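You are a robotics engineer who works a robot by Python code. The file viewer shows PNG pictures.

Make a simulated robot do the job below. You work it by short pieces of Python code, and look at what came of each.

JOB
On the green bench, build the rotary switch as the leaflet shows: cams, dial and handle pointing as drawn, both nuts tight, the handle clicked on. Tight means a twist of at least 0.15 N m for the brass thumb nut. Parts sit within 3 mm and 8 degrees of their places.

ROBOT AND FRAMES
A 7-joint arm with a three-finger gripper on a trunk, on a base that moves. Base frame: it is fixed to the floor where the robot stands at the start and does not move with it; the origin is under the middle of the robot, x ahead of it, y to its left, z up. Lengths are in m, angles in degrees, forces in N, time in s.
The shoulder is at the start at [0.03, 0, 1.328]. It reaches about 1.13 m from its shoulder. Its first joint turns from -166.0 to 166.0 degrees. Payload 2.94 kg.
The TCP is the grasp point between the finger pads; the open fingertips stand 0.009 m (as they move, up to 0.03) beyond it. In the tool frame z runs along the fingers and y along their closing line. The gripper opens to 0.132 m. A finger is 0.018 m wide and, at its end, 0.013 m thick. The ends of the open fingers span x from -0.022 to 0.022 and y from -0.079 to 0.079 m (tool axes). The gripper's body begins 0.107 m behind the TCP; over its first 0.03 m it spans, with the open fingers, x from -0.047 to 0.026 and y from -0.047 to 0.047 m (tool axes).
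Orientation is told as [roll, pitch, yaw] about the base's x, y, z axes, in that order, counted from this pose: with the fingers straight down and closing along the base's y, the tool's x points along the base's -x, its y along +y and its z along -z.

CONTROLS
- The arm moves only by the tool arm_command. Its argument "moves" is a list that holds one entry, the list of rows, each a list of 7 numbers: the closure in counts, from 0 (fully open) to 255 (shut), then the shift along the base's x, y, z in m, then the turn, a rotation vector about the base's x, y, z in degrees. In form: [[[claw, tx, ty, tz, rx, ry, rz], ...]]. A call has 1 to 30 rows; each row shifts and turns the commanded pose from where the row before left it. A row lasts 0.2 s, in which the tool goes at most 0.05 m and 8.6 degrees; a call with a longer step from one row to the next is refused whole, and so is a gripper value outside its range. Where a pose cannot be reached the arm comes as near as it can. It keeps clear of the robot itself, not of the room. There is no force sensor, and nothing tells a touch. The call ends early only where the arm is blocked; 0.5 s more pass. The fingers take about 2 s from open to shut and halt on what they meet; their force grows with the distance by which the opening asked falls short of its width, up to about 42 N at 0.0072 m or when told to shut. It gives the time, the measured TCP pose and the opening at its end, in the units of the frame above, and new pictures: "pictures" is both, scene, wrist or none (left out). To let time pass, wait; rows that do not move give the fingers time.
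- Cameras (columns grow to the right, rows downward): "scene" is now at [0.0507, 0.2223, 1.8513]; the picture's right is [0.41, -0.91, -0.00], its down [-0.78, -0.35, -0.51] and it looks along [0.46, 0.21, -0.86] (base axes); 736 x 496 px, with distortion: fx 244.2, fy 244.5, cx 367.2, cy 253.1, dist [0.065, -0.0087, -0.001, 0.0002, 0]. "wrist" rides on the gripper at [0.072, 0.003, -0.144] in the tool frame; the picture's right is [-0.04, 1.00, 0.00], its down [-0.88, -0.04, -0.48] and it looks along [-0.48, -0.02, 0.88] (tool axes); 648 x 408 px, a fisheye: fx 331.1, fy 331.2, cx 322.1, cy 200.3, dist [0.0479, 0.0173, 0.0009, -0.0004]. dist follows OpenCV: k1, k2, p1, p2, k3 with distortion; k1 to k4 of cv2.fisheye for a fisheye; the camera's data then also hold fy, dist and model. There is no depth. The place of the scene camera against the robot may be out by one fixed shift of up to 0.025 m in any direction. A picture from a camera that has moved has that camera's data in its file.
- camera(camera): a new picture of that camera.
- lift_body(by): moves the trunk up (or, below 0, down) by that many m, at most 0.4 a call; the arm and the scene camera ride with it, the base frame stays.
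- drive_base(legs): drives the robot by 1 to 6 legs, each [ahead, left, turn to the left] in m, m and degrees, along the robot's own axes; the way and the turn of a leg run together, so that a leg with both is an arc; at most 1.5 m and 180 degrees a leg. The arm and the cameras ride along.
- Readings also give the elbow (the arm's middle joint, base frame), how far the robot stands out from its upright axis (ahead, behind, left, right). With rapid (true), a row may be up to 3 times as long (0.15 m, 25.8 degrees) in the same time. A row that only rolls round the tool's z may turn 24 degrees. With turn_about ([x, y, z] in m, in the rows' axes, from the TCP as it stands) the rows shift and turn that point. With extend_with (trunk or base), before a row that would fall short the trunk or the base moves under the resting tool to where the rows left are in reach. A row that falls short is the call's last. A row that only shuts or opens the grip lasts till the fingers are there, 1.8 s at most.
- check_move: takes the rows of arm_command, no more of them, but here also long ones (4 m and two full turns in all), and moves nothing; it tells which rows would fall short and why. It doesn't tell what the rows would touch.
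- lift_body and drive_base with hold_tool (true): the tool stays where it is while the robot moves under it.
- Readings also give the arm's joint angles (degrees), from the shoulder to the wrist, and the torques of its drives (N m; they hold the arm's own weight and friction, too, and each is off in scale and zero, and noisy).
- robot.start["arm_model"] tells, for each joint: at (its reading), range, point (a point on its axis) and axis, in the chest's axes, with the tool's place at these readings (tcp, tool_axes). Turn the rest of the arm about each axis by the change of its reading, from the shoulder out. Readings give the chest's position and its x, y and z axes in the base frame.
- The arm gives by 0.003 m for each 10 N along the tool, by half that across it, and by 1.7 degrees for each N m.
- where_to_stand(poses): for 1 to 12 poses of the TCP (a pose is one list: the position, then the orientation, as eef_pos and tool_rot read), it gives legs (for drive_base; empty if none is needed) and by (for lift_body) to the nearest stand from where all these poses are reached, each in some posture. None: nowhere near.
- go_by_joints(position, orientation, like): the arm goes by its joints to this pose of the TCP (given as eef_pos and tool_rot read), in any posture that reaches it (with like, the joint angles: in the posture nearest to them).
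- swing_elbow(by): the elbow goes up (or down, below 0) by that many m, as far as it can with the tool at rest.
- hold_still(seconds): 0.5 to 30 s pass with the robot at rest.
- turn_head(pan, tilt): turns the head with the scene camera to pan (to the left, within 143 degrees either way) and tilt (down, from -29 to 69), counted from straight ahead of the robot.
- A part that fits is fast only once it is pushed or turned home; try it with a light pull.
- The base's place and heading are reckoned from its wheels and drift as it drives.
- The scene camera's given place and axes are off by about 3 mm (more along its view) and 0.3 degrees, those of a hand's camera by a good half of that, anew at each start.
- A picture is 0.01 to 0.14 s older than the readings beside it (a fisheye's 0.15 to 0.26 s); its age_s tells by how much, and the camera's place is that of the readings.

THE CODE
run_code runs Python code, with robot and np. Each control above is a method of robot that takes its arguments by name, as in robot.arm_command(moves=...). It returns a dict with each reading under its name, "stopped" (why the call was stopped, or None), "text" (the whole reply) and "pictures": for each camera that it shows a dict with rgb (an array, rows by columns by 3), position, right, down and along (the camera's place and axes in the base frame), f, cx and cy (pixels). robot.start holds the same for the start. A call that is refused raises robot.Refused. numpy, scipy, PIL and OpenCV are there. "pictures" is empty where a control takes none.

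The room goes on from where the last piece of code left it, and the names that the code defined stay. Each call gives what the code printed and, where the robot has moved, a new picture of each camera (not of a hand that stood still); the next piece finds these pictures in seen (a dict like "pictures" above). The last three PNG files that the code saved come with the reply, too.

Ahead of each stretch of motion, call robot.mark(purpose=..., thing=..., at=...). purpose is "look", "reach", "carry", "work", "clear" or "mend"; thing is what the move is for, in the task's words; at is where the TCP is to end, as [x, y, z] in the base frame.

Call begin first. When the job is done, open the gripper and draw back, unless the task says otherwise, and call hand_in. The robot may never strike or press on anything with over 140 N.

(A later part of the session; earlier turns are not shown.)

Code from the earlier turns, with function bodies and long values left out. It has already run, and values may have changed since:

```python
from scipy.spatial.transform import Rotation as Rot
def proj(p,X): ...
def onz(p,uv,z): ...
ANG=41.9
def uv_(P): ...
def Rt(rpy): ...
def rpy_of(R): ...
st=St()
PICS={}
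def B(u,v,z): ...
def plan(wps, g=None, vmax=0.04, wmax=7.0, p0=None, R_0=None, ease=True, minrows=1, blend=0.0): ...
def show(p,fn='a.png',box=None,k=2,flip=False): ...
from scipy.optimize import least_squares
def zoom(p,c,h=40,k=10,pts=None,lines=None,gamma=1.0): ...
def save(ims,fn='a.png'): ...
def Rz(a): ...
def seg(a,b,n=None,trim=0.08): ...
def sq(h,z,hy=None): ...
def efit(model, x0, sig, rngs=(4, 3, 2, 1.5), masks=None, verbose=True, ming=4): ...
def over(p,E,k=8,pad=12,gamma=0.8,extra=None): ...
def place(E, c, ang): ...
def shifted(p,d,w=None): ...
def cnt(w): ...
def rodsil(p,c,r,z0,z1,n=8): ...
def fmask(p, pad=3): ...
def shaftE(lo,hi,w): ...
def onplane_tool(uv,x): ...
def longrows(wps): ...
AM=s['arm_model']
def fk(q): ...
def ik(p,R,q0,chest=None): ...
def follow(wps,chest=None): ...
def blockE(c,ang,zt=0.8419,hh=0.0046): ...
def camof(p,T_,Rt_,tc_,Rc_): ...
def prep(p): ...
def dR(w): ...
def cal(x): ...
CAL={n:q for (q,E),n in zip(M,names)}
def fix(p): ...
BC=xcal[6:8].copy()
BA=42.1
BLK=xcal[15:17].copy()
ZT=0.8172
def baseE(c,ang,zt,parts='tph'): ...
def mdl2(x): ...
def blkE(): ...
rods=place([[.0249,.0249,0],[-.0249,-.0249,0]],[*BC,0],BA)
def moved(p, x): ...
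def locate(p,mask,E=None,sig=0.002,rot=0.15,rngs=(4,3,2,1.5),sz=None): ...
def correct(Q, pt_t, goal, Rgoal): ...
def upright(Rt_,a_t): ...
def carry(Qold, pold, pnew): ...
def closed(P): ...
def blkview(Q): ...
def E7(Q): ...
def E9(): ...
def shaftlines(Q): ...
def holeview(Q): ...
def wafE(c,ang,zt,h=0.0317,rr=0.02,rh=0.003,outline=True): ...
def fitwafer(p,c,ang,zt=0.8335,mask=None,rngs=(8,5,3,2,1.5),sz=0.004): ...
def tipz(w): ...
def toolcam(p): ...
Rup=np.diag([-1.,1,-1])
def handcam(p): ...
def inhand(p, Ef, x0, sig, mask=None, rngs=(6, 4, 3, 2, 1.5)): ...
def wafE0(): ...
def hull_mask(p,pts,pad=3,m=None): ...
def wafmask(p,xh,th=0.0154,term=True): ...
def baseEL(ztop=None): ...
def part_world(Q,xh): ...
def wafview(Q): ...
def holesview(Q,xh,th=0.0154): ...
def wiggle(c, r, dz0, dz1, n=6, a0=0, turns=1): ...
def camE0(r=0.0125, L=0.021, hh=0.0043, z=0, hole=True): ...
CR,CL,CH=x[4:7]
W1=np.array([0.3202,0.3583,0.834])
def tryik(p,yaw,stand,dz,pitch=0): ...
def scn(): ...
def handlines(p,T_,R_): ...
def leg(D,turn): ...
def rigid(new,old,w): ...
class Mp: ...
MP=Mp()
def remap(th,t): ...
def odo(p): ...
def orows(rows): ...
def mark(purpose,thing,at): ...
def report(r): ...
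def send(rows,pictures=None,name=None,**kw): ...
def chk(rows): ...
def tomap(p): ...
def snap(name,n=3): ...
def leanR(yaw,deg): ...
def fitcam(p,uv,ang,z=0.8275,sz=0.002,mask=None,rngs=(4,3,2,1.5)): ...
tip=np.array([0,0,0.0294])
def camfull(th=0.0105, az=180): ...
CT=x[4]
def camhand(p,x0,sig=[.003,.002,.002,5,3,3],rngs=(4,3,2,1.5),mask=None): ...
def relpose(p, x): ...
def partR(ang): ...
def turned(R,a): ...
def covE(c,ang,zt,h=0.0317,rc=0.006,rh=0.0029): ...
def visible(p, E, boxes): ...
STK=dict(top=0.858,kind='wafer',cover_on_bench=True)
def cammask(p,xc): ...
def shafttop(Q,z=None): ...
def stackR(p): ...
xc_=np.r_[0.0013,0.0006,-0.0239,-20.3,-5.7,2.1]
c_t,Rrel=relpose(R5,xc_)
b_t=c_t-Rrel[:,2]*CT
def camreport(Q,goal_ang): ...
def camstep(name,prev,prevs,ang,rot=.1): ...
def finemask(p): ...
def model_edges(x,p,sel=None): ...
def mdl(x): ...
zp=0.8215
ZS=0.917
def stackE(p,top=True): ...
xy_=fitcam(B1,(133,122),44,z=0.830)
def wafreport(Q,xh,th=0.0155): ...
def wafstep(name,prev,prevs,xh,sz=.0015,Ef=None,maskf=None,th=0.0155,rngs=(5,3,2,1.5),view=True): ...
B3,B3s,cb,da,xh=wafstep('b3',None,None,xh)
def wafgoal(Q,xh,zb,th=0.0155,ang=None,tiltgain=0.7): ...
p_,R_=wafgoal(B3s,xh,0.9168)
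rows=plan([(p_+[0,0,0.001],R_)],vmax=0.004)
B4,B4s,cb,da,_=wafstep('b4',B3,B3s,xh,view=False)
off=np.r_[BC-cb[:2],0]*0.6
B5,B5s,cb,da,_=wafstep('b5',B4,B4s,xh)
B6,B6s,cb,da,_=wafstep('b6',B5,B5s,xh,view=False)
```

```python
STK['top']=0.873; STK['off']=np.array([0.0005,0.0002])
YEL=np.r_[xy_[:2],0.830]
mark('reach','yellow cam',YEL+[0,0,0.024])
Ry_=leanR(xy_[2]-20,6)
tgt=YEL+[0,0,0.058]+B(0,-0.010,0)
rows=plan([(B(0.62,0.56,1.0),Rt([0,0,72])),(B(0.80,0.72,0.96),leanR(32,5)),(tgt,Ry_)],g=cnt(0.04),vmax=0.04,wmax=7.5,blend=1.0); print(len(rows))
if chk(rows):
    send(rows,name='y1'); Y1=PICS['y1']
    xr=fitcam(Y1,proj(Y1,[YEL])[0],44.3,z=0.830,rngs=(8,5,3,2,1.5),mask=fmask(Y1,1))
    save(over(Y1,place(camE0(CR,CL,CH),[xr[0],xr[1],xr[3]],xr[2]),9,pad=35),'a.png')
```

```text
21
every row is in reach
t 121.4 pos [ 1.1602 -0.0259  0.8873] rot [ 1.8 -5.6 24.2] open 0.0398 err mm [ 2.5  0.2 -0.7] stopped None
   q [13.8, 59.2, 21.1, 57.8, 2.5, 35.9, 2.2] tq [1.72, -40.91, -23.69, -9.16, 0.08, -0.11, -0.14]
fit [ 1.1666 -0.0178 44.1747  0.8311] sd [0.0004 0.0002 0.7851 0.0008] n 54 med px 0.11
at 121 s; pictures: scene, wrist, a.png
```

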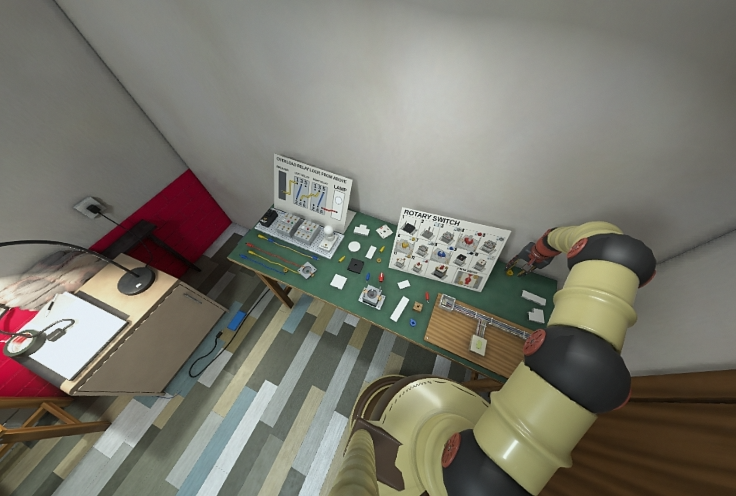

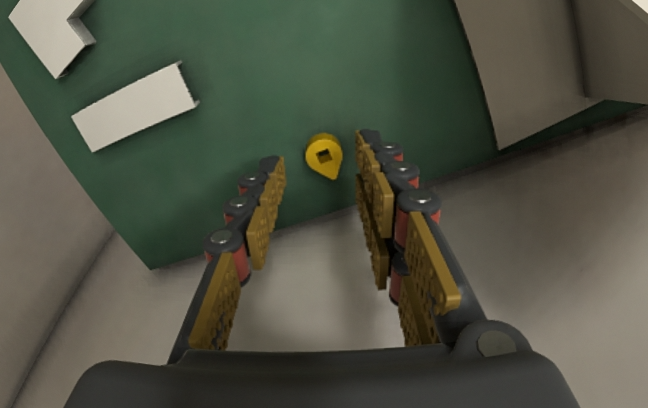

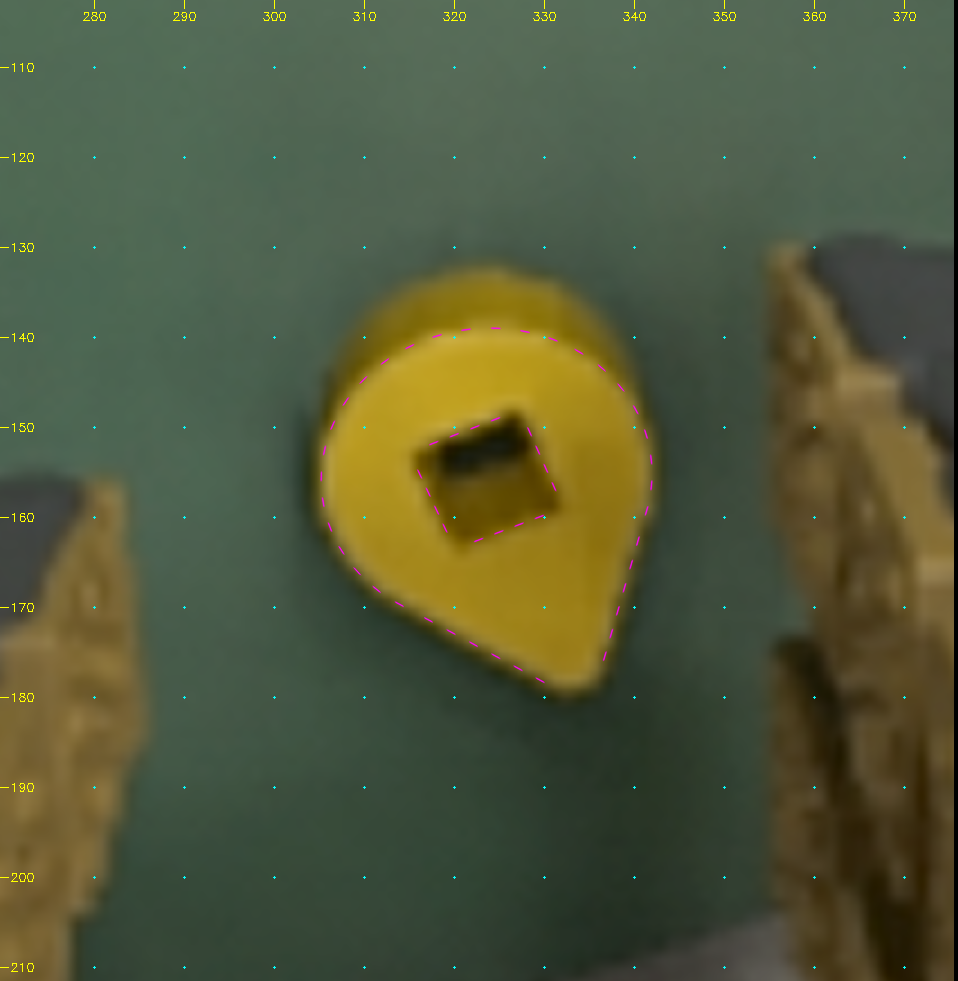

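```python
def pickcam(P,xr,Rp,pre,depth=0.007):
    p_,R_=correct(P,tip,np.r_[xr[:2],xr[3]-depth],Rp)
    send(plan([(p_+[0,0,0.012],R_),(p_,)],g=cnt(0.036),vmax=0.01),name=pre+'2')
    P2=PICS[pre+'2']; x2=fitcam(P2,proj(P2,[[xr[0],xr[1],xr[3]]])[0],xr[2],z=xr[3],sz=.004,mask=fmask(P2,1),rngs=(6,4,3,2,1.5))
    ct=P2['Rt'].T@(np.r_[x2[:2],x2[3]]-P2['T']); dep=x2[3]-(P2['T']+P2['Rt']@tip)[2]
    print('cam top in tool',ct,'depth',dep); return P2,x2,ct,dep
Y2,xr2,ct,dep=pickcam(Y1,xr,leanR(xr[2]-20,6),'y')
save(over(Y2,place(camE0(CR,CL,CH),[xr2[0],xr2[1],xr2[3]],xr2[2]),9,pad=35),'b.png')
rows=[]
d=st.R@np.array([ct[0]+0.0005,0,0]); d[2]=min(0,dep-0.0058)
if np.linalg.norm(d)>0.0015 and np.linalg.norm(d)<0.006: rows=plan([(st.p+d,)],vmax=0.004)
if np.linalg.norm(d)<0.006:
    send(rows+[[cnt(0.019),0,0,0,0,0,0]],name='y3'); Y3=PICS['y3']
    xc3,q,E=camhand(Y3,[0.001,0.0006,-0.024,20,-1.8,5.6]); save(over(q,E,9,pad=35),'a.png')
```

```text
t 122.9 pos [ 1.1647 -0.0212  0.8524] rot [ 2.2 -5.7 24.1] open 0.0362 err mm [ 3.4 -0.4 -1.2] stopped None
   q [13.8, 63.8, 20.6, 54.4, 3.1, 35.1, 1.8] tq [2.09, -41.49, -23.58, -9.19, 0.19, -0.13, -0.21]
fit [ 1.1667 -0.0186 43.6332  0.8286] sd [0.0003 0.0002 0.6825 0.0007] n 54 med px 0.09
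cam top in tool [-0.0009  0.0001  0.024 ] depth 0.005441872591732344
t 124.4 pos [ 1.1646 -0.0215  0.8525] rot [ 2.1 -5.6 24.1] open 0.0235 err mm [ 3.3 -0.7 -1.1] stopped None
   q [13.8, 63.8, 20.5, 54.3, 3.1, 35.3, 1.8] tq [1.87, -41.3, -23.62, -9.1, 0.13, -0.1, -0.16]
fit [ 0.0013  0.0005 -0.0227 19.0408 -1.4934  5.4804] sd [0.0003 0.0001 0.0007 0.7402 1.133  0.7322] n 64 med px 0.22
at 124 s; pictures: scene, wrist, b.png, a.png
```

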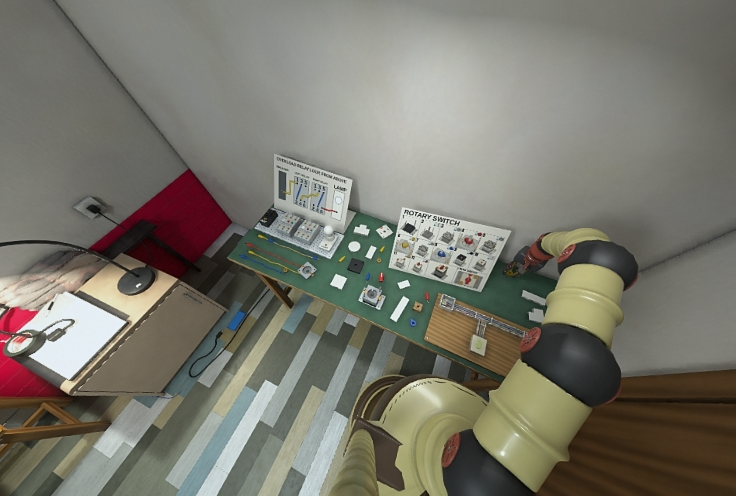

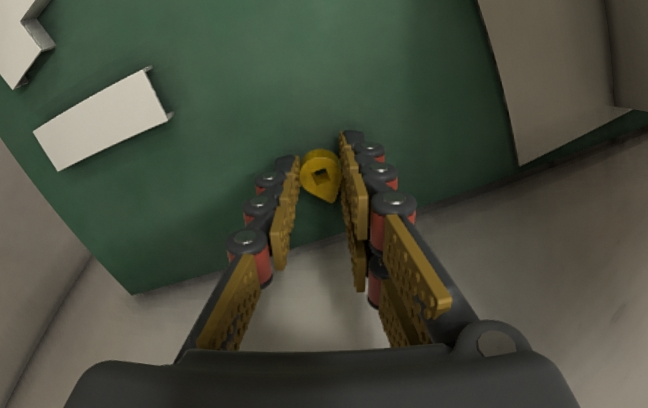

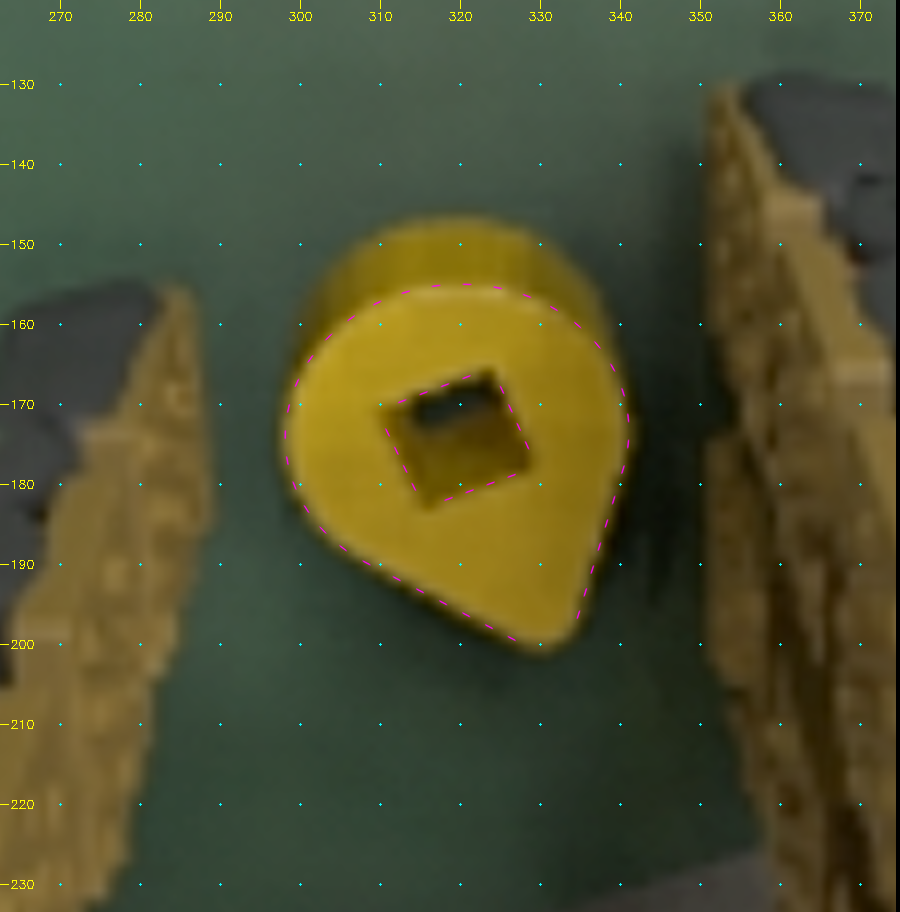

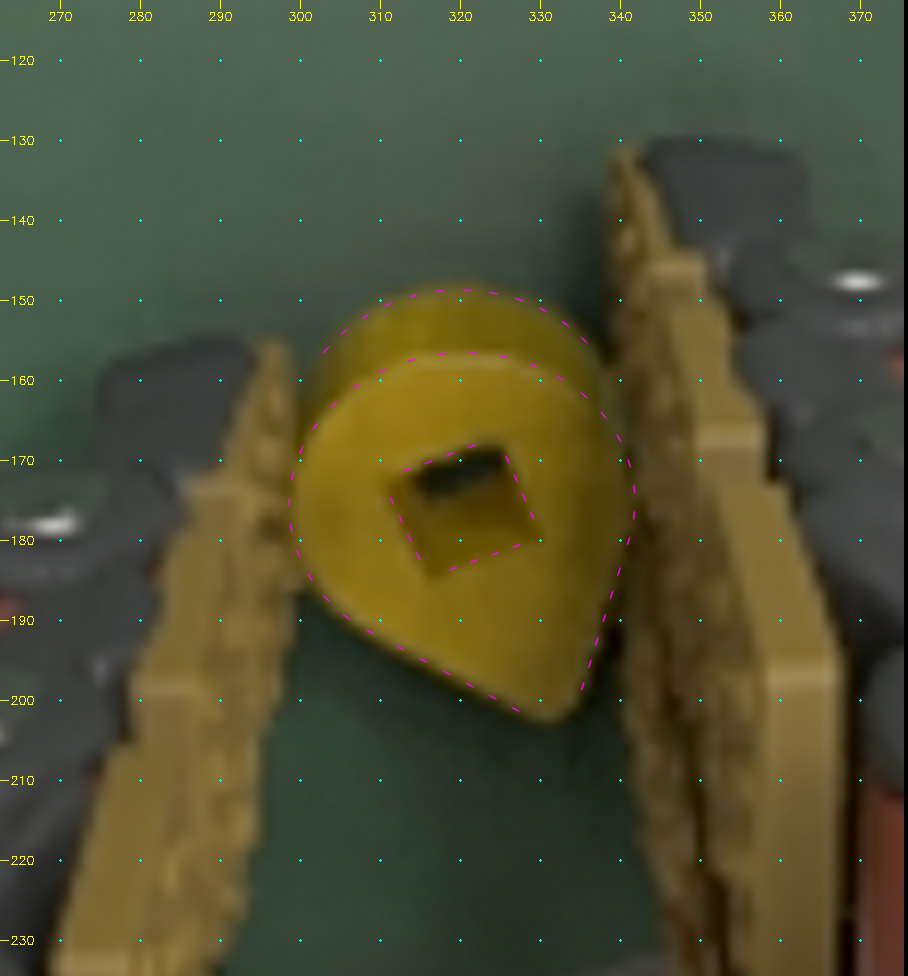

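```python
def setcam(P3,xc3,ang_bench):
    global xc_,c_t,Rrel,b_t
    c_t,Rfit=relpose(P3,xc3); Rb=P3['Rt'].T@partR(ang_bench); print('fit vs bench',Rot.from_matrix(Rfit.T@Rb).as_rotvec(degrees=True))
    w=Rot.from_matrix(Rfit.T@Rb).as_rotvec(degrees=True)*np.array([.7,.7,0]); Rrel=Rfit@dR(w); b_t=c_t-Rrel[:,2]*CT
    Rh=Rup@Rrel; n=Rh[:,2]; xc_=np.r_[xc3[:4],-np.degrees(n[1]),np.degrees(n[0])]; print(xc_)
xc3[2]=-0.0233; xc3[0]=0.0015
setcam(Y3,xc3,xr2[2])
SH=np.r_[BC,ZS]; ang=BA+180
Rg=partR(ang)@Rrel.T; print(rpy_of(Rg)); Tg=SH+[0,0,0.010]-Rg@b_t-np.array([0.002,0.0005,0])
mark('carry','yellow cam',np.r_[BC,0.906])
p0=st.p.copy()
rows=plan([(p0+B(0,-0.005,0.03),),(B(0.80,0.72,0.95),turned(st.R,15)),(B(0.68,0.57,0.99),turned(st.R,65)),(B(0.45,0.49,1.0),turned(st.R,135)),(Tg+[0,0,0.025],Rg),(Tg,)],vmax=0.04,wmax=7.5,blend=0.8)
print(len(rows))
if chk(rows):
    send(rows,name='y5'); Y5=PICS['y5']
    def camstep(name,prev,prevs,ang,rot=.1,sz=.001):
        p=PICS[name]; g=p if prev is None else carry(prevs,prev,p); Q=locate(g,cammask(p,xc_),stackR(g),sig=.002,rot=rot,sz=sz,rngs=(5,3,2,1.5)); b=camreport(Q,ang)
        q=handcam(p); hb=lambda z:proj(q,closed(sq(CH,z))@(dR([xc_[4],xc_[5],0])@Rz(xc_[3]-90)).T+xc_[:3])
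        save([over(Q,stackR(Q)[:120] if False else visible(Q,stackR(Q),[(BLK,41.9,.03,.03,.8,.86)]),5),zoom(Q,(320,168),(20,26),14,gamma=.7,lines=[proj(Q,place(closed(sq(.0027,0)),SH,BA)),hb(0),hb(-CT)])],'a.png')
        return p,Q,b
    Y5,Y5s,b=camstep('y5',None,None,ang)
```

```text
fit vs bench [-0.248  -0.5901  0.3005]
[ 0.0015  0.0005 -0.0233 19.0408 -1.9378  5.5   ]
[   1.9472   -5.5085 -157.0555]
29
every row is in reach
t 131.3 pos [0.5434 0.119  0.9578] rot [   2.5   -5.2 -157.1] open 0.0235 err mm [ 2.7 -1.3 -2.1] stopped None
   q [-40.6, 23.4, 43.9, 86.4, 6.6, 30.8, -125.9] tq [2.01, -28.39, -20.45, -6.12, 0.1, 0.48, -0.14]
fit [-0.0017  0.0014  0.0003  0.065  -0.0772 -0.1375] sd [0.0002 0.0001 0.0003 0.0729 0.0769 0.0461] n 105 med px 0.18
tcp [0.5415 0.1202 0.9579] cmd [0.5407 0.1203 0.9599] true-cmd mm [ 0.8 -0.1 -2. ] rpy [   2.44   -5.13 -157.23]
cam bottom above tip mm 8.0 offset uv mm [-0.02 -1.18] angle err -0.13 tilt [-0.54  0.3 ]
at 131 s; pictures: scene, wrist, a.png
```

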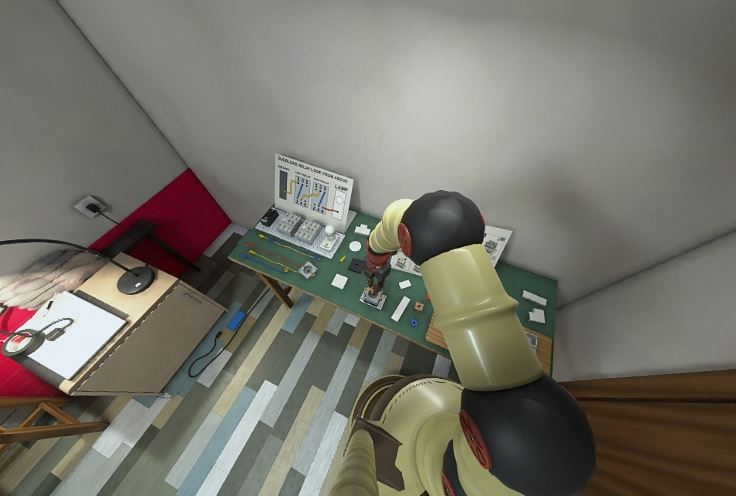

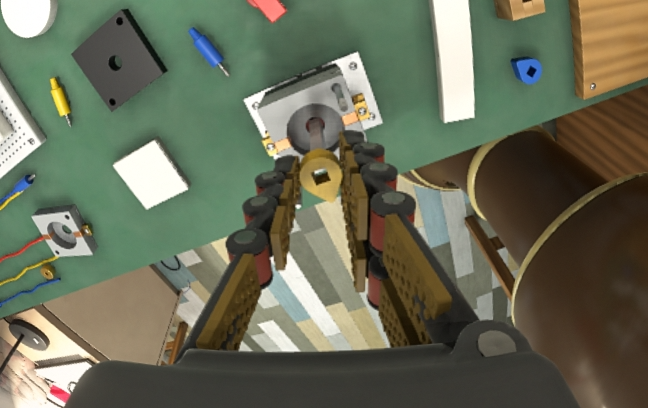

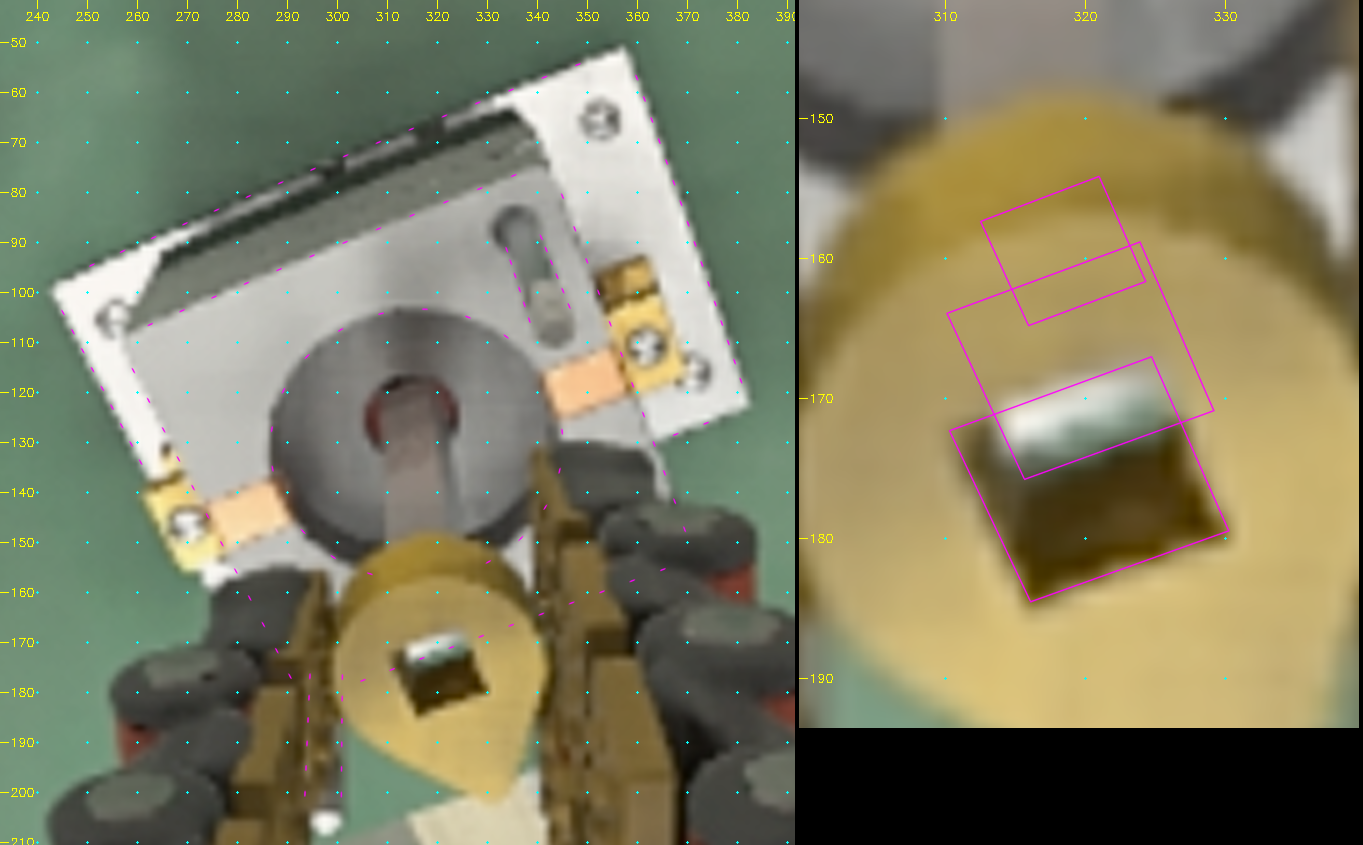

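```python
p1=st.p+B(0,0.001,-0.006)
send(plan([(p1,),(p1+[0,0,-0.009],)],vmax=0.003),name='y6')
Y6,Y6s,b=camstep('y6',Y5,Y5s,ang)
```

```text
t 133.1 pos [0.5434 0.1199 0.9425] rot [   2.4   -5.3 -157.1] open 0.0235 err mm [ 1.9 -1.  -2.4] stopped None
   q [-40.6, 25.2, 44.4, 85.3, 6.8, 29.8, -126.1] tq [1.53, -28.91, -20.44, -5.46, 0.09, 0.34, -0.16]
fit [ 0.0014 -0.0007  0.0001  0.0177 -0.0752 -0.0103] sd [0.0001 0.0001 0.0002 0.0709 0.076  0.0443] n 101 med px 0.15
tcp [0.5438 0.1206 0.943 ] cmd [0.5415 0.1209 0.9449] true-cmd mm [ 2.3 -0.4 -1.9] rpy [   2.39   -5.1  -157.25]
cam bottom above tip mm -6.9 offset uv mm [1.18 0.78] angle err -0.15 tilt [-0.55  0.25]
at 133 s; pictures: scene, wrist, a.png
```

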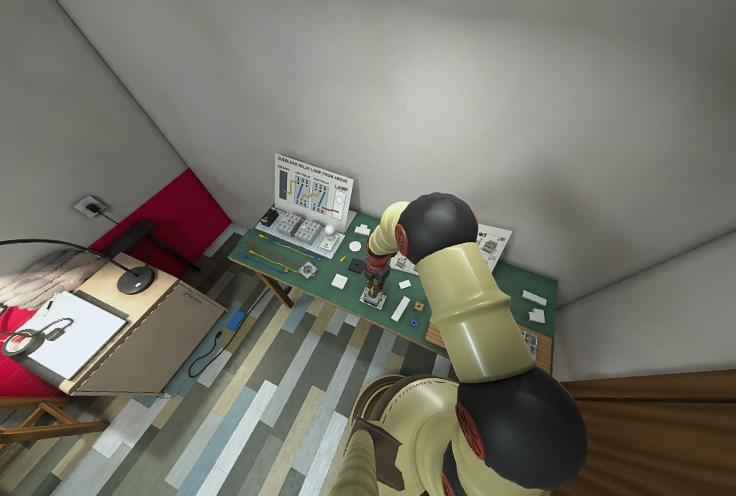

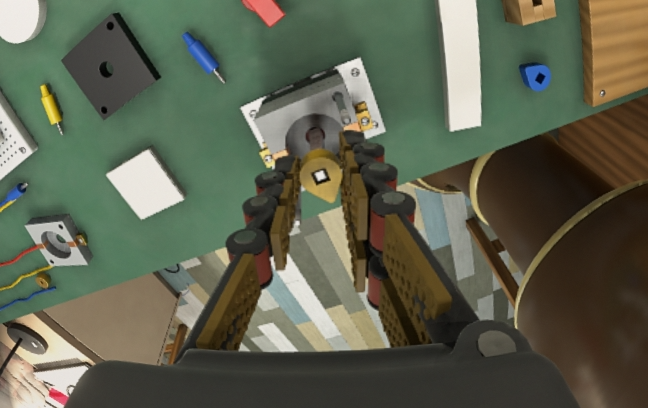

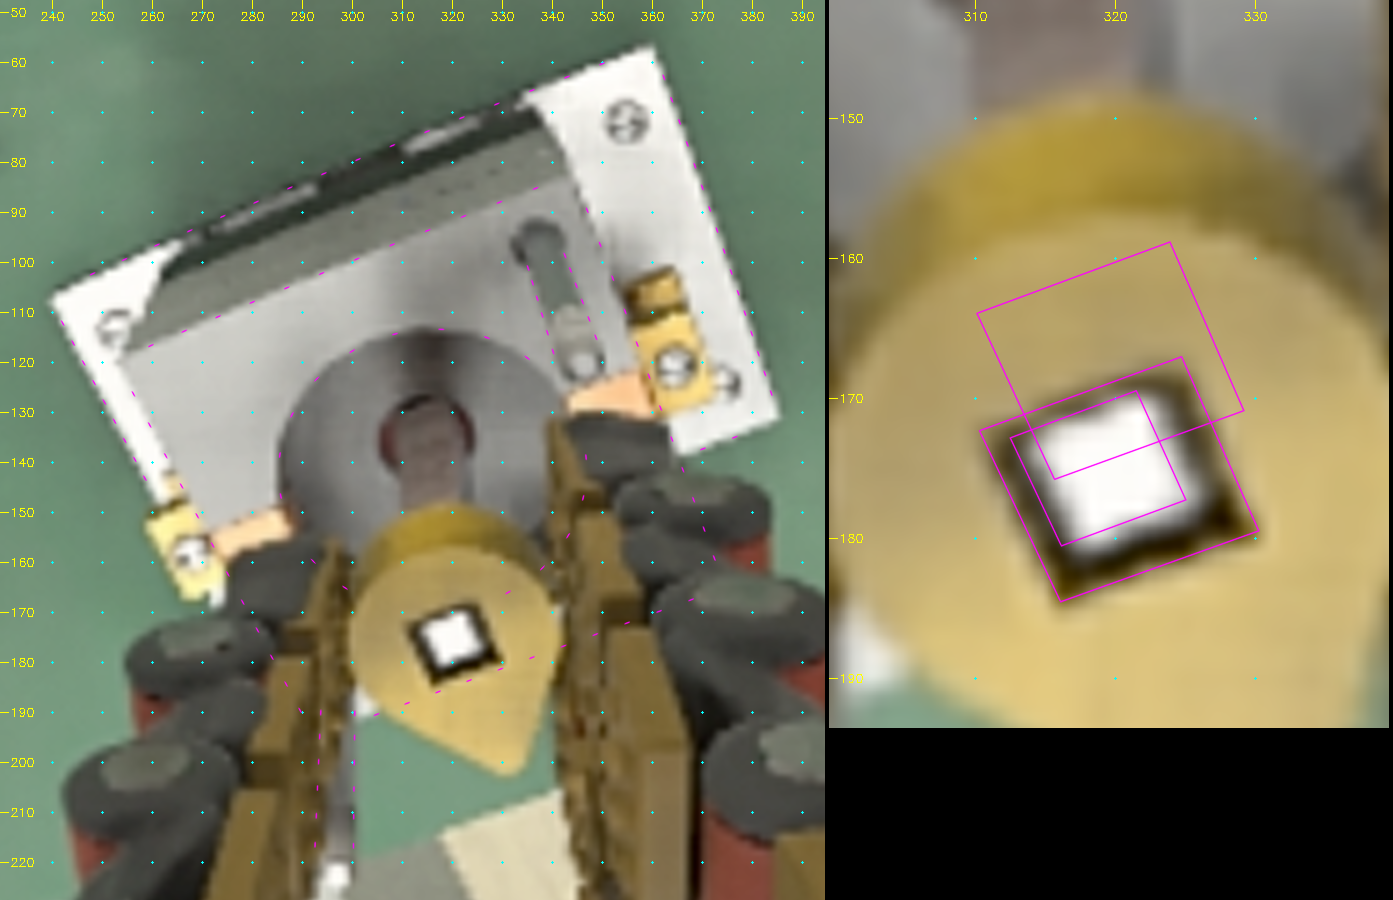

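```python
send(plan([(st.p+B(-0.0008,-0.0005,0.9075-Y6s['T'][2]),)],vmax=0.01),name='y7')
Y7=PICS['y7']; save(zoom(Y7,(320,150),(85,85),5,gamma=.8),'b.png')
if abs(st.mp[2]-0.9075)<0.003:
    mark('clear','yellow cam',st.p+[0,0,0.075])
    send([[cnt(0.032),0,0,0,0,0,0]]+plan([(st.p+[0,0,0.075],)],g=cnt(0.032),vmax=0.025),name='y8')
    Y8=PICS['y8']; g=carry(Y6s,Y6,Y8); Y8s=locate(g,fmask(Y8,1),stackR(g),sig=.002,rot=.1,sz=.002,rngs=(5,3,2,1.5))
    xx=efit(lambda y:[(Y8s,place(camE0(CR,CL,CH)[:26],[BC[0]+y[2],BC[1]+y[3],y[0]],y[1]))],[0.872,BA+180,0,0],[.005,2,.0004,.0004],rngs=(3,2,1.5))
    save(zoom(Y8,(315,115),(75,70),7,gamma=.8),'a.png')
```

```text
t 134.7 pos [0.5432 0.1205 0.9084] rot [   2.4   -5.3 -157.1] open 0.0235 err mm [ 2.6 -0.7 -1. ] stopped None
   q [-40.7, 29.1, 45.4, 82.8, 7.3, 27.3, -126.7] tq [1.45, -29.81, -20.03, -4.99, 0.09, 0.36, -0.15]
t 136.9 pos [0.5443 0.1206 0.9819] rot [   2.1   -5.5 -157. ] open 0.0323 err mm [ 3.7 -0.6 -2.5] stopped None
   q [-40.4, 21.1, 43.1, 87.4, 7.0, 32.9, -126.5] tq [1.41, -27.08, -20.55, -6.42, 0.05, 0.45, -0.13]
fit [-0.0011 -0.0008 -0.0045  0.046   0.0177 -0.065 ] sd [0.0002 0.0002 0.0003 0.0729 0.0768 0.0456] n 137 med px 0.21
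tcp [0.5432 0.1207 0.9778] cmd [0.5406 0.1212 0.9844] true-cmd mm [ 2.6 -0.5 -6.6] rpy [   2.03   -5.38 -157.21]
fit [  0.8721 222.0937  -0.0004  -0.    ] sd [0.0011 2.     0.0003 0.0002] n 26 med px 0.14
at 137 s; pictures: scene, wrist, b.png, a.png
```

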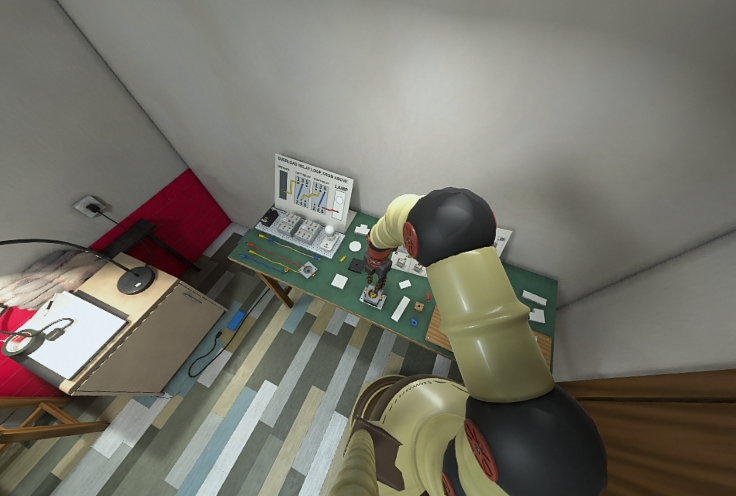

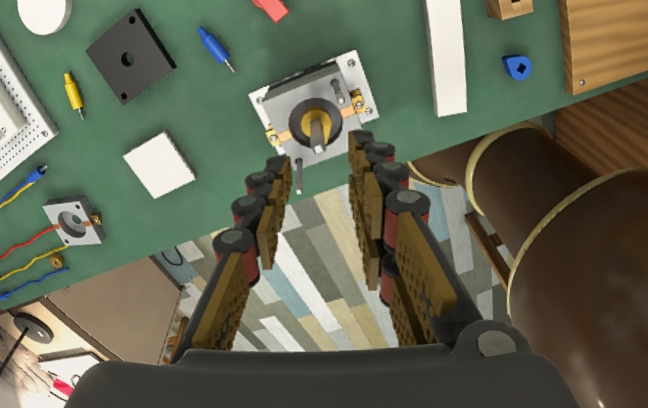

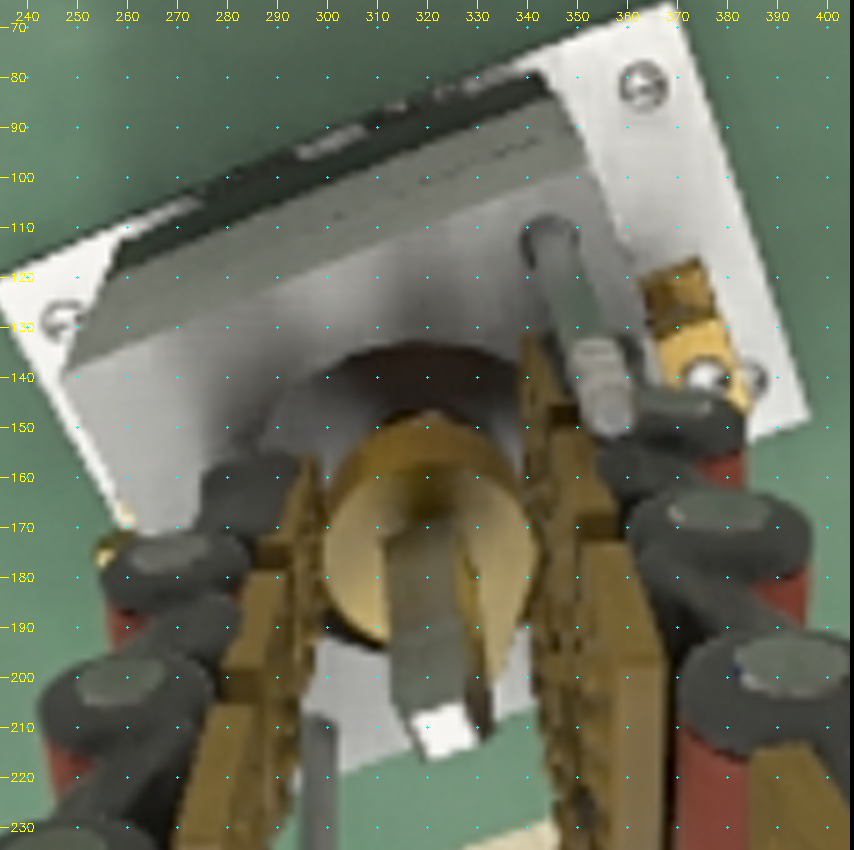

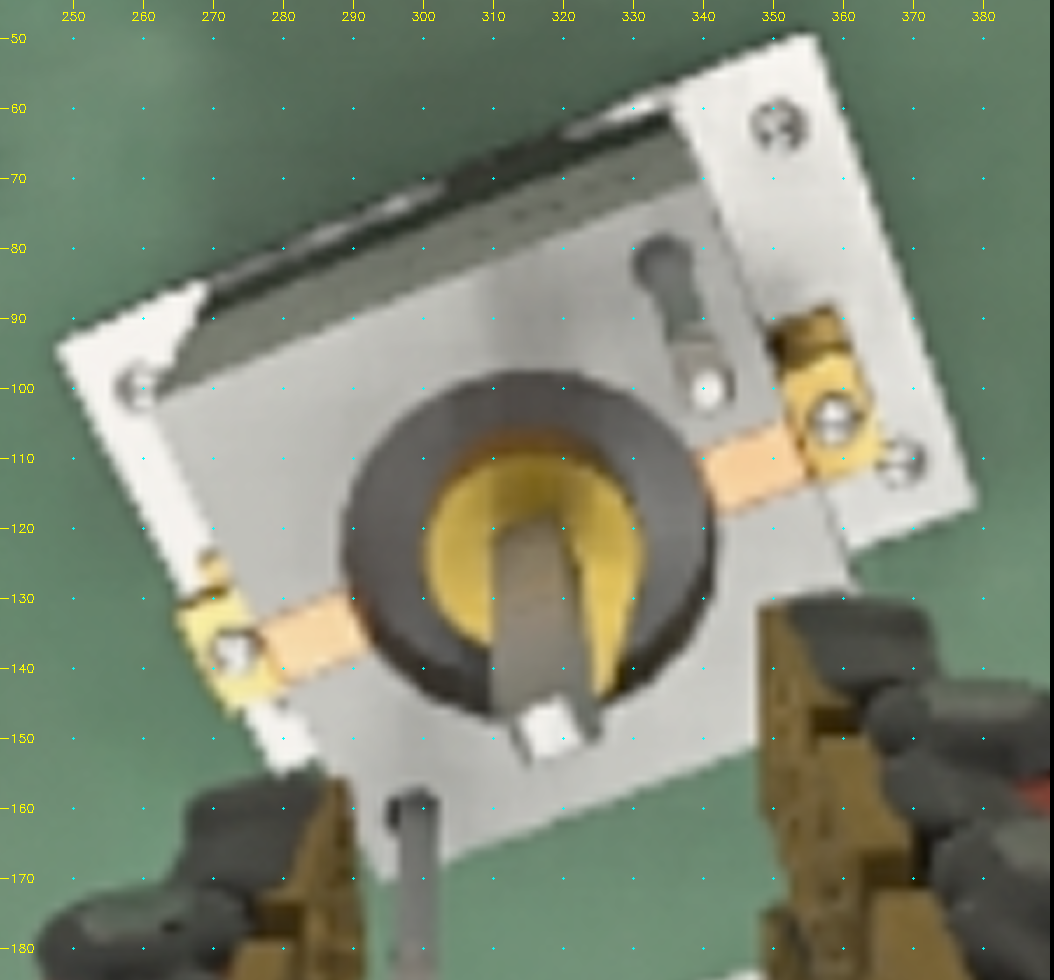

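```python
rb=MP.R@np.r_[st.r['robot x, y, heading'][:2],0]+MP.t; print('robot at',uv_(rb))
save(zoom(B3,(40,218),(34,36),12),'a.png')
def reach(p,yaw,stand,dz=0):
    # robot faces the bench
    Rr_=Rz(ANG); loc=Rr_.T@(np.array(p)-B(stand[0],stand[1],0)); c=np.array([0.006,0.002,1.3275+dz]); az=np.degrees(np.arctan2(loc[1],loc[0])); lim=np.array(AM['range'])
    R=Rt([0,0,yaw-ANG]); q0=np.array([-az,30,25,95,0,30,az-yaw+ANG])
    def f(q):
        a,b,_=fk(q); return np.r_[(c+a-loc)*1000,Rot.from_matrix(b@R.T).as_rotvec(degrees=True)*3,(q-q0)*0.003]
    o=least_squares(f,np.clip(q0,lim[:,0]+.1,lim[:,1]-.1),bounds=(lim[:,0],lim[:,1])); return o.x.round(0),round(float(np.abs(o.fun[:6]).max()),1)
for stand in [(0.29,0.05),(0.2,0.05),(0.2,0.02)]:
    print(stand,'base',reach(np.r_[BC,0.89],42,stand),reach(np.r_[BC,1.0],42,stand),'\n   dial',reach(B(0.18,0.835,0.85),42,stand),'w1',reach(W1+[0,0,.02],115,stand),'nutA',reach(B(-.146,.44,.85),42,stand))
```

```text
robot at [0.6258 0.078 ]
(0.29, 0.05) base (array([ -2.,  29.,  39., 108.,   1.,   4.,   1.]), 0.0) (array([ -2.,  16.,  33., 116.,   0.,  14.,   2.]), 0.0) 
   dial (array([-8., 73., 10., 52.,  0., 45.,  8.]), 0.0) w1 (array([-41.,  43.,  32.,  91.,   1.,  15., -33.]), 0.0) nutA (array([-50.,  47.,  29.,  85.,   1.,  19.,  50.]), 0.0)
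(0.2, 0.05) base (array([ 11.,  30.,  39., 107.,  -0.,   4., -11.]), 0.0) (array([ 11.,  17.,  33., 116.,  -0.,  15., -11.]), 0.0) 
   dial (array([-1., 72., 11., 54.,  0., 44.,  1.]), 0.0) w1 (array([-32.,  39.,  36.,  97.,   1.,   9., -42.]), 0.0) nutA (array([-44.,  41.,  34.,  93.,   1.,  11.,  43.]), 0.0)
(0.2, 0.02) base (array([ 10.,  32.,  37., 104.,  -0.,   8., -10.]), 0.0) (array([ 10.,  19.,  32., 112.,  -0.,  18., -10.]), 0.0) 
   dial (array([-1., 78.,  7., 46.,  0., 49.,  1.]), 0.0) w1 (array([-30.,  41.,  34.,  94.,   1.,  11., -43.]), 0.0) nutA (array([-41.,  43.,  32.,  91.,   1.,  14.,  41.]), 0.0)
at 137 s; pictures: a.png
```

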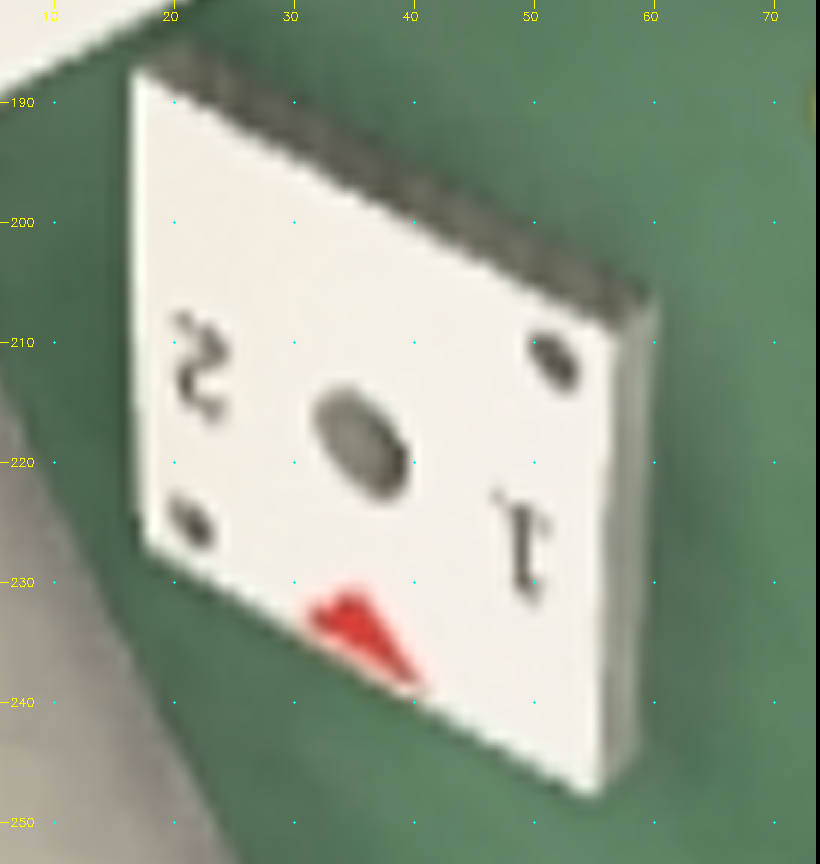

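```python
for stand in [(0.29,0.05),(0.2,0.04)]:
  for dz in (-0.1,-0.15,-0.2):
    print(stand,dz,'base',reach(np.r_[BC,0.9],42,stand,dz),reach(np.r_[BC,1.0],42,stand,dz),'\n   dial',reach(B(0.18,0.835,0.85),42,stand,dz),'w1',reach(W1+[0,0,.02],115,stand,dz),'blue',reach(B(.471,.448,.85),42,stand,dz))
ds=onz(B3s,[(51.7,211.7),(21.5,225)],0.826); print(ds.mean(0),uv_(ds.mean(0)),np.linalg.norm(ds[0]-ds[1]),np.degrees(np.arctan2(*(ds[1]-ds[0])[1::-1]))+45)
```

```text
(0.29, 0.05) -0.1 base (array([ -2.,  16.,  33., 116.,   0.,  14.,   2.]), 0.0) (array([ -2.,   6.,  26., 121.,   0.,  27.,   2.]), 0.0) 
   dial (array([-8., 62., 11., 58.,  0., 49.,  8.]), 0.0) w1 (array([-41.,  32.,  29.,  98.,   0.,  21., -33.]), 0.0) blue (array([ 27.,  23.,  36., 112.,  -0.,  10., -26.]), 0.0)
(0.29, 0.05) -0.15 base (array([ -2.,  11.,  30., 119.,   0.,  20.,   2.]), 0.0) (array([ -2.,   2.,  23., 122.,   0.,  34.,   2.]), 0.0) 
   dial (array([-8., 58., 11., 60.,  0., 52.,  8.]), 0.0) w1 (array([-41.,  27.,  27., 100.,   0.,  26., -33.]), 0.0) blue (array([ 27.,  17.,  33., 115.,  -0.,  15., -26.]), 0.0)
(0.29, 0.05) -0.2 base (array([ -2.,   6.,  26., 121.,   0.,  27.,   2.]), 0.0) (array([ -2.,  -2.,  20., 121.,   0.,  41.,   2.]), 0.0) 
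   dial (array([-8., 54., 10., 61.,  0., 55.,  8.]), 0.0) w1 (array([-41.,  22.,  25., 102.,   0.,  31., -33.]), 0.0) blue (array([ 27.,  12.,  30., 118.,  -0.,  21., -26.]), 0.0)
(0.2, 0.04) -0.1 base (array([ 10.,  18.,  33., 114.,  -0.,  16., -10.]), 0.0) (array([ 10.,   8.,  26., 119.,  -0.,  28., -10.]), 0.0) 
   dial (array([-1., 63., 11., 57.,  0., 49.,  1.]), 0.0) w1 (array([-32.,  28.,  32., 104.,   0.,  17., -42.]), 0.0) blue (array([ 36.,  27.,  33., 105.,  -0.,  16., -36.]), 0.0)
(0.2, 0.04) -0.15 base (array([ 10.,  12.,  29., 117.,  -0.,  22., -10.]), 0.0) (array([ 10.,   3.,  23., 119.,  -0.,  35., -10.]), 0.0) 
   dial (array([-1., 59., 10., 59.,  0., 52.,  1.]), 0.0) w1 (array([-32.,  23.,  30., 106.,   0.,  22., -42.]), 0.0) blue (array([ 36.,  22.,  30., 108.,  -0.,  20., -36.]), 0.0)
(0.2, 0.04) -0.2 base (array([ 10.,   8.,  26., 119.,  -0.,  28., -10.]), 0.0) (array([ 10.,  -0.,  20., 119.,  -0.,  42., -10.]), 0.0) 
   dial (array([-1., 55., 10., 61.,  0., 55.,  1.]), 0.0) w1 (array([-32.,  18.,  27., 109.,   0.,  27., -42.]), 0.0) blue (array([ 36.,  17.,  28., 110.,  -0.,  25., -36.]), 0.0)
[0.7425 0.4205 0.826 ] [0.1829 0.8335] 0.06996778765034344 101.91138902341496
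at 137 s; pictures: none, as the robot has not moved
```

```python
def after_base(r):
    off=st.mp-st.p; dRr=st.mR@st.R.T
    report_p=MP.R@np.array(r['eef_pos'],float)+MP.t
    st.p=report_p; st.R=MP.R@Rt(r['tool_rot']); report(r)
mark('reach','third wafer',np.r_[W1[:2],0.852])
D=MP.R.T@B(-0.345,-0.028,0); lg=leg(D,0); print(lg)
r=robot.drive_base(legs=[lg]); print(r['stopped']); after_base(r)
r=robot.lift_body(by=-0.18,hold_tool=True); print(r['text']); after_base(r)
D2=snap('d2'); show(D2,'a.png',k=2.4)
```

```text
[-0.02671437314898246, 0.3451019302572167, 0.0]
None
t 139.8 pos [0.2935 0.3556 0.9836] rot [   2.    -5.8 -157. ] open 0.0323 err mm [0. 0. 0.] stopped None
   q [-40.2, 21.1, 43.1, 87.5, 7.1, 32.9, -126.6] tq [1.24, -27.49, -20.84, -6.41, 0.08, 0.42, -0.17]
clock: 146.6
eef_pos: [0.2881, 0.3575, 0.9821]
tool_rot: [2.2, -5.8, -157.5]
opening: 0.0323
joint angles: [-40.3, 6.4, 41.0, 88.8, 5.1, 48.4, -124.0]
joint torques: [1.83, -24.47, -21.89, -9.12, 0.16, 0.4, -0.15]
elbow: [0.2668, 0.0602, 1.5237]
out of reach, approached as far as the arm can: row 1
trunk travel left (down, up): [-0.244, 0.296]
robot x, y, heading: [0.2127, -0.1769, 42.0]
stands out: [0.522, 0.287, 0.413, 0.27]
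chest position: [0.2116, -0.1712, 1.1788]
chest axes: [[0.7453, 0.6667, -0.0035], [-0.6667, 0.7453, -0.0034], [0.0003, 0.0049, 1.0]]
head pan, tilt: [24.4, 59.2]
t 146.6 pos [0.2926 0.356  0.9821] rot [   2.2   -5.8 -157. ] open 0.0323 err mm [0. 0. 0.] stopped None
   q [-40.3, 6.4, 41.0, 88.8, 5.1, 48.4, -124.0] tq [1.83, -24.47, -21.89, -9.12, 0.16, 0.4, -0.15]
at 147 s; pictures: scene, wrist, a.png
```

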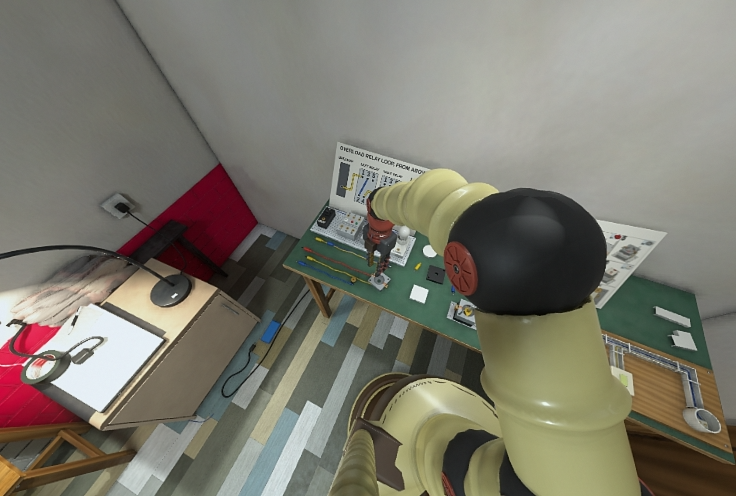

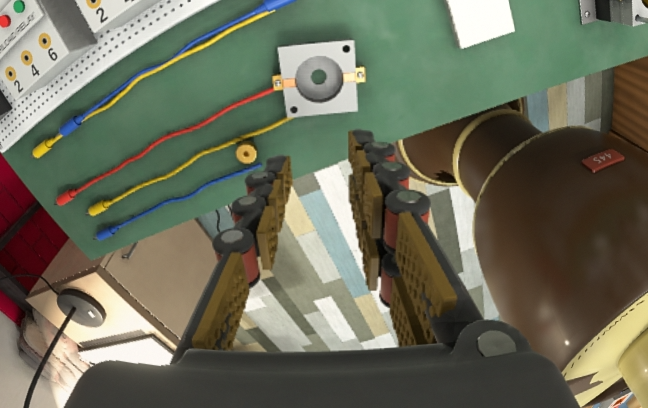

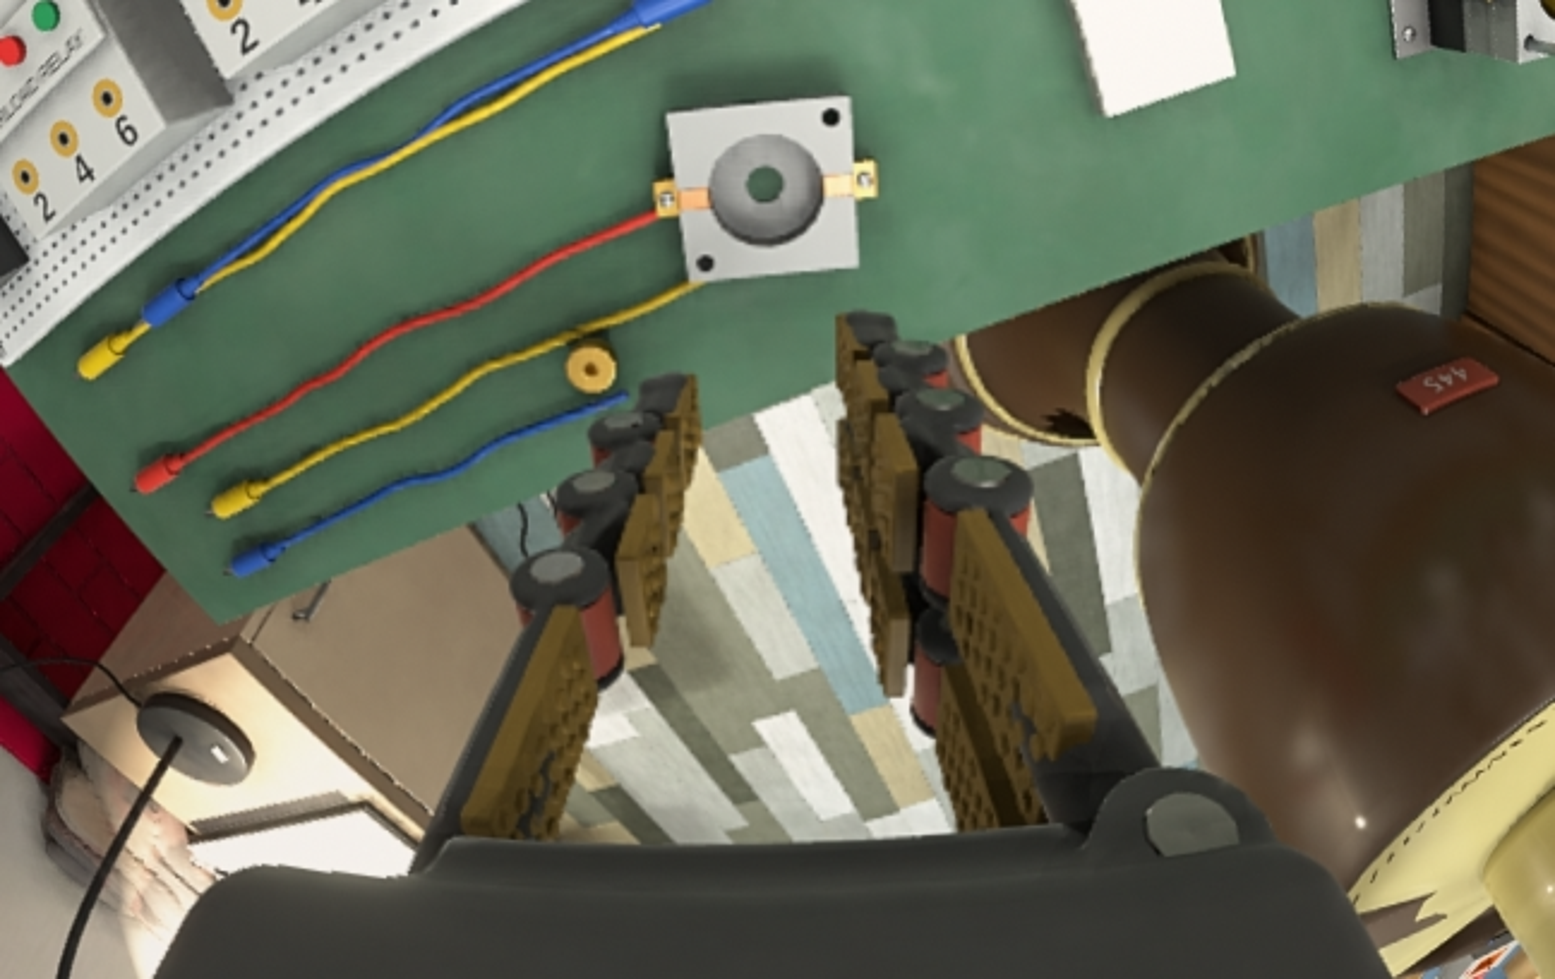

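```python
hs=onz(D2,[(346.2,48.7),(293.8,109.7)],0.834); xw=fitwafer(D2,hs.mean(0),25,0.834,rngs=(4,3,2,1.5),sz=.002)
def edge_dir(p,u0,u1):
    def mdl(x): return [(p,seg(B(u0,x[0],ZT),B(u1,x[1],ZT),40,0))]
    x=efit(mdl,[0.392,0.392],[.02,.02],rngs=(12,8,4,2),masks=[fmask(p,2)],verbose=False); return x,np.degrees((x[1]-x[0])/(u1-u0))
print('edge now',edge_dir(D2,-0.40,0.3),'before',edge_dir(Y8s,-0.15,0.6),edge_dir(CAL['s4'],0.0,0.55))
scr=place([[-.043,-.024,zp+.001]],[*BC,0],BA)[0]; print('screw',scr,onz(D2,[(587.3,14.3)],zp+.001), place([[0,0,0]],[*BC,0],BA))
print(uv_(onz(Y8s,[(259.3,100.2),(350.8,62.5),(367.7,110.5)],zp+.001))-uv_(BC))
xo=fitwafer(Y8s,W1,25,0.834,rngs=(6,4,3,2,1.5),sz=.001)
```

```text
fit [ 0.3131  0.3582 25.6881  0.8354] sd [0.0001 0.0001 0.165  0.0005] n 96 med px 0.14
edge now (array([0.3766, 0.3859]), np.float64(0.7617721770453257)) before (array([0.3845, 0.3899]), np.float64(0.4064106069590099)) (array([0.3865, 0.3872]), np.float64(0.07295466494071938))
screw [0.4932 0.134  0.8225] [[0.4885 0.1347 0.8225]] [[0.5398 0.1182 0.    ]]
[[-0.0442  0.0234]
 [ 0.0435  0.0242]
 [ 0.0434 -0.0234]]
fit [ 0.3187  0.3574 25.2979  0.8344] sd [0.0007 0.0005 0.2902 0.0007] n 96 med px 0.11
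at 147 s; pictures: none, as the robot has not moved
```

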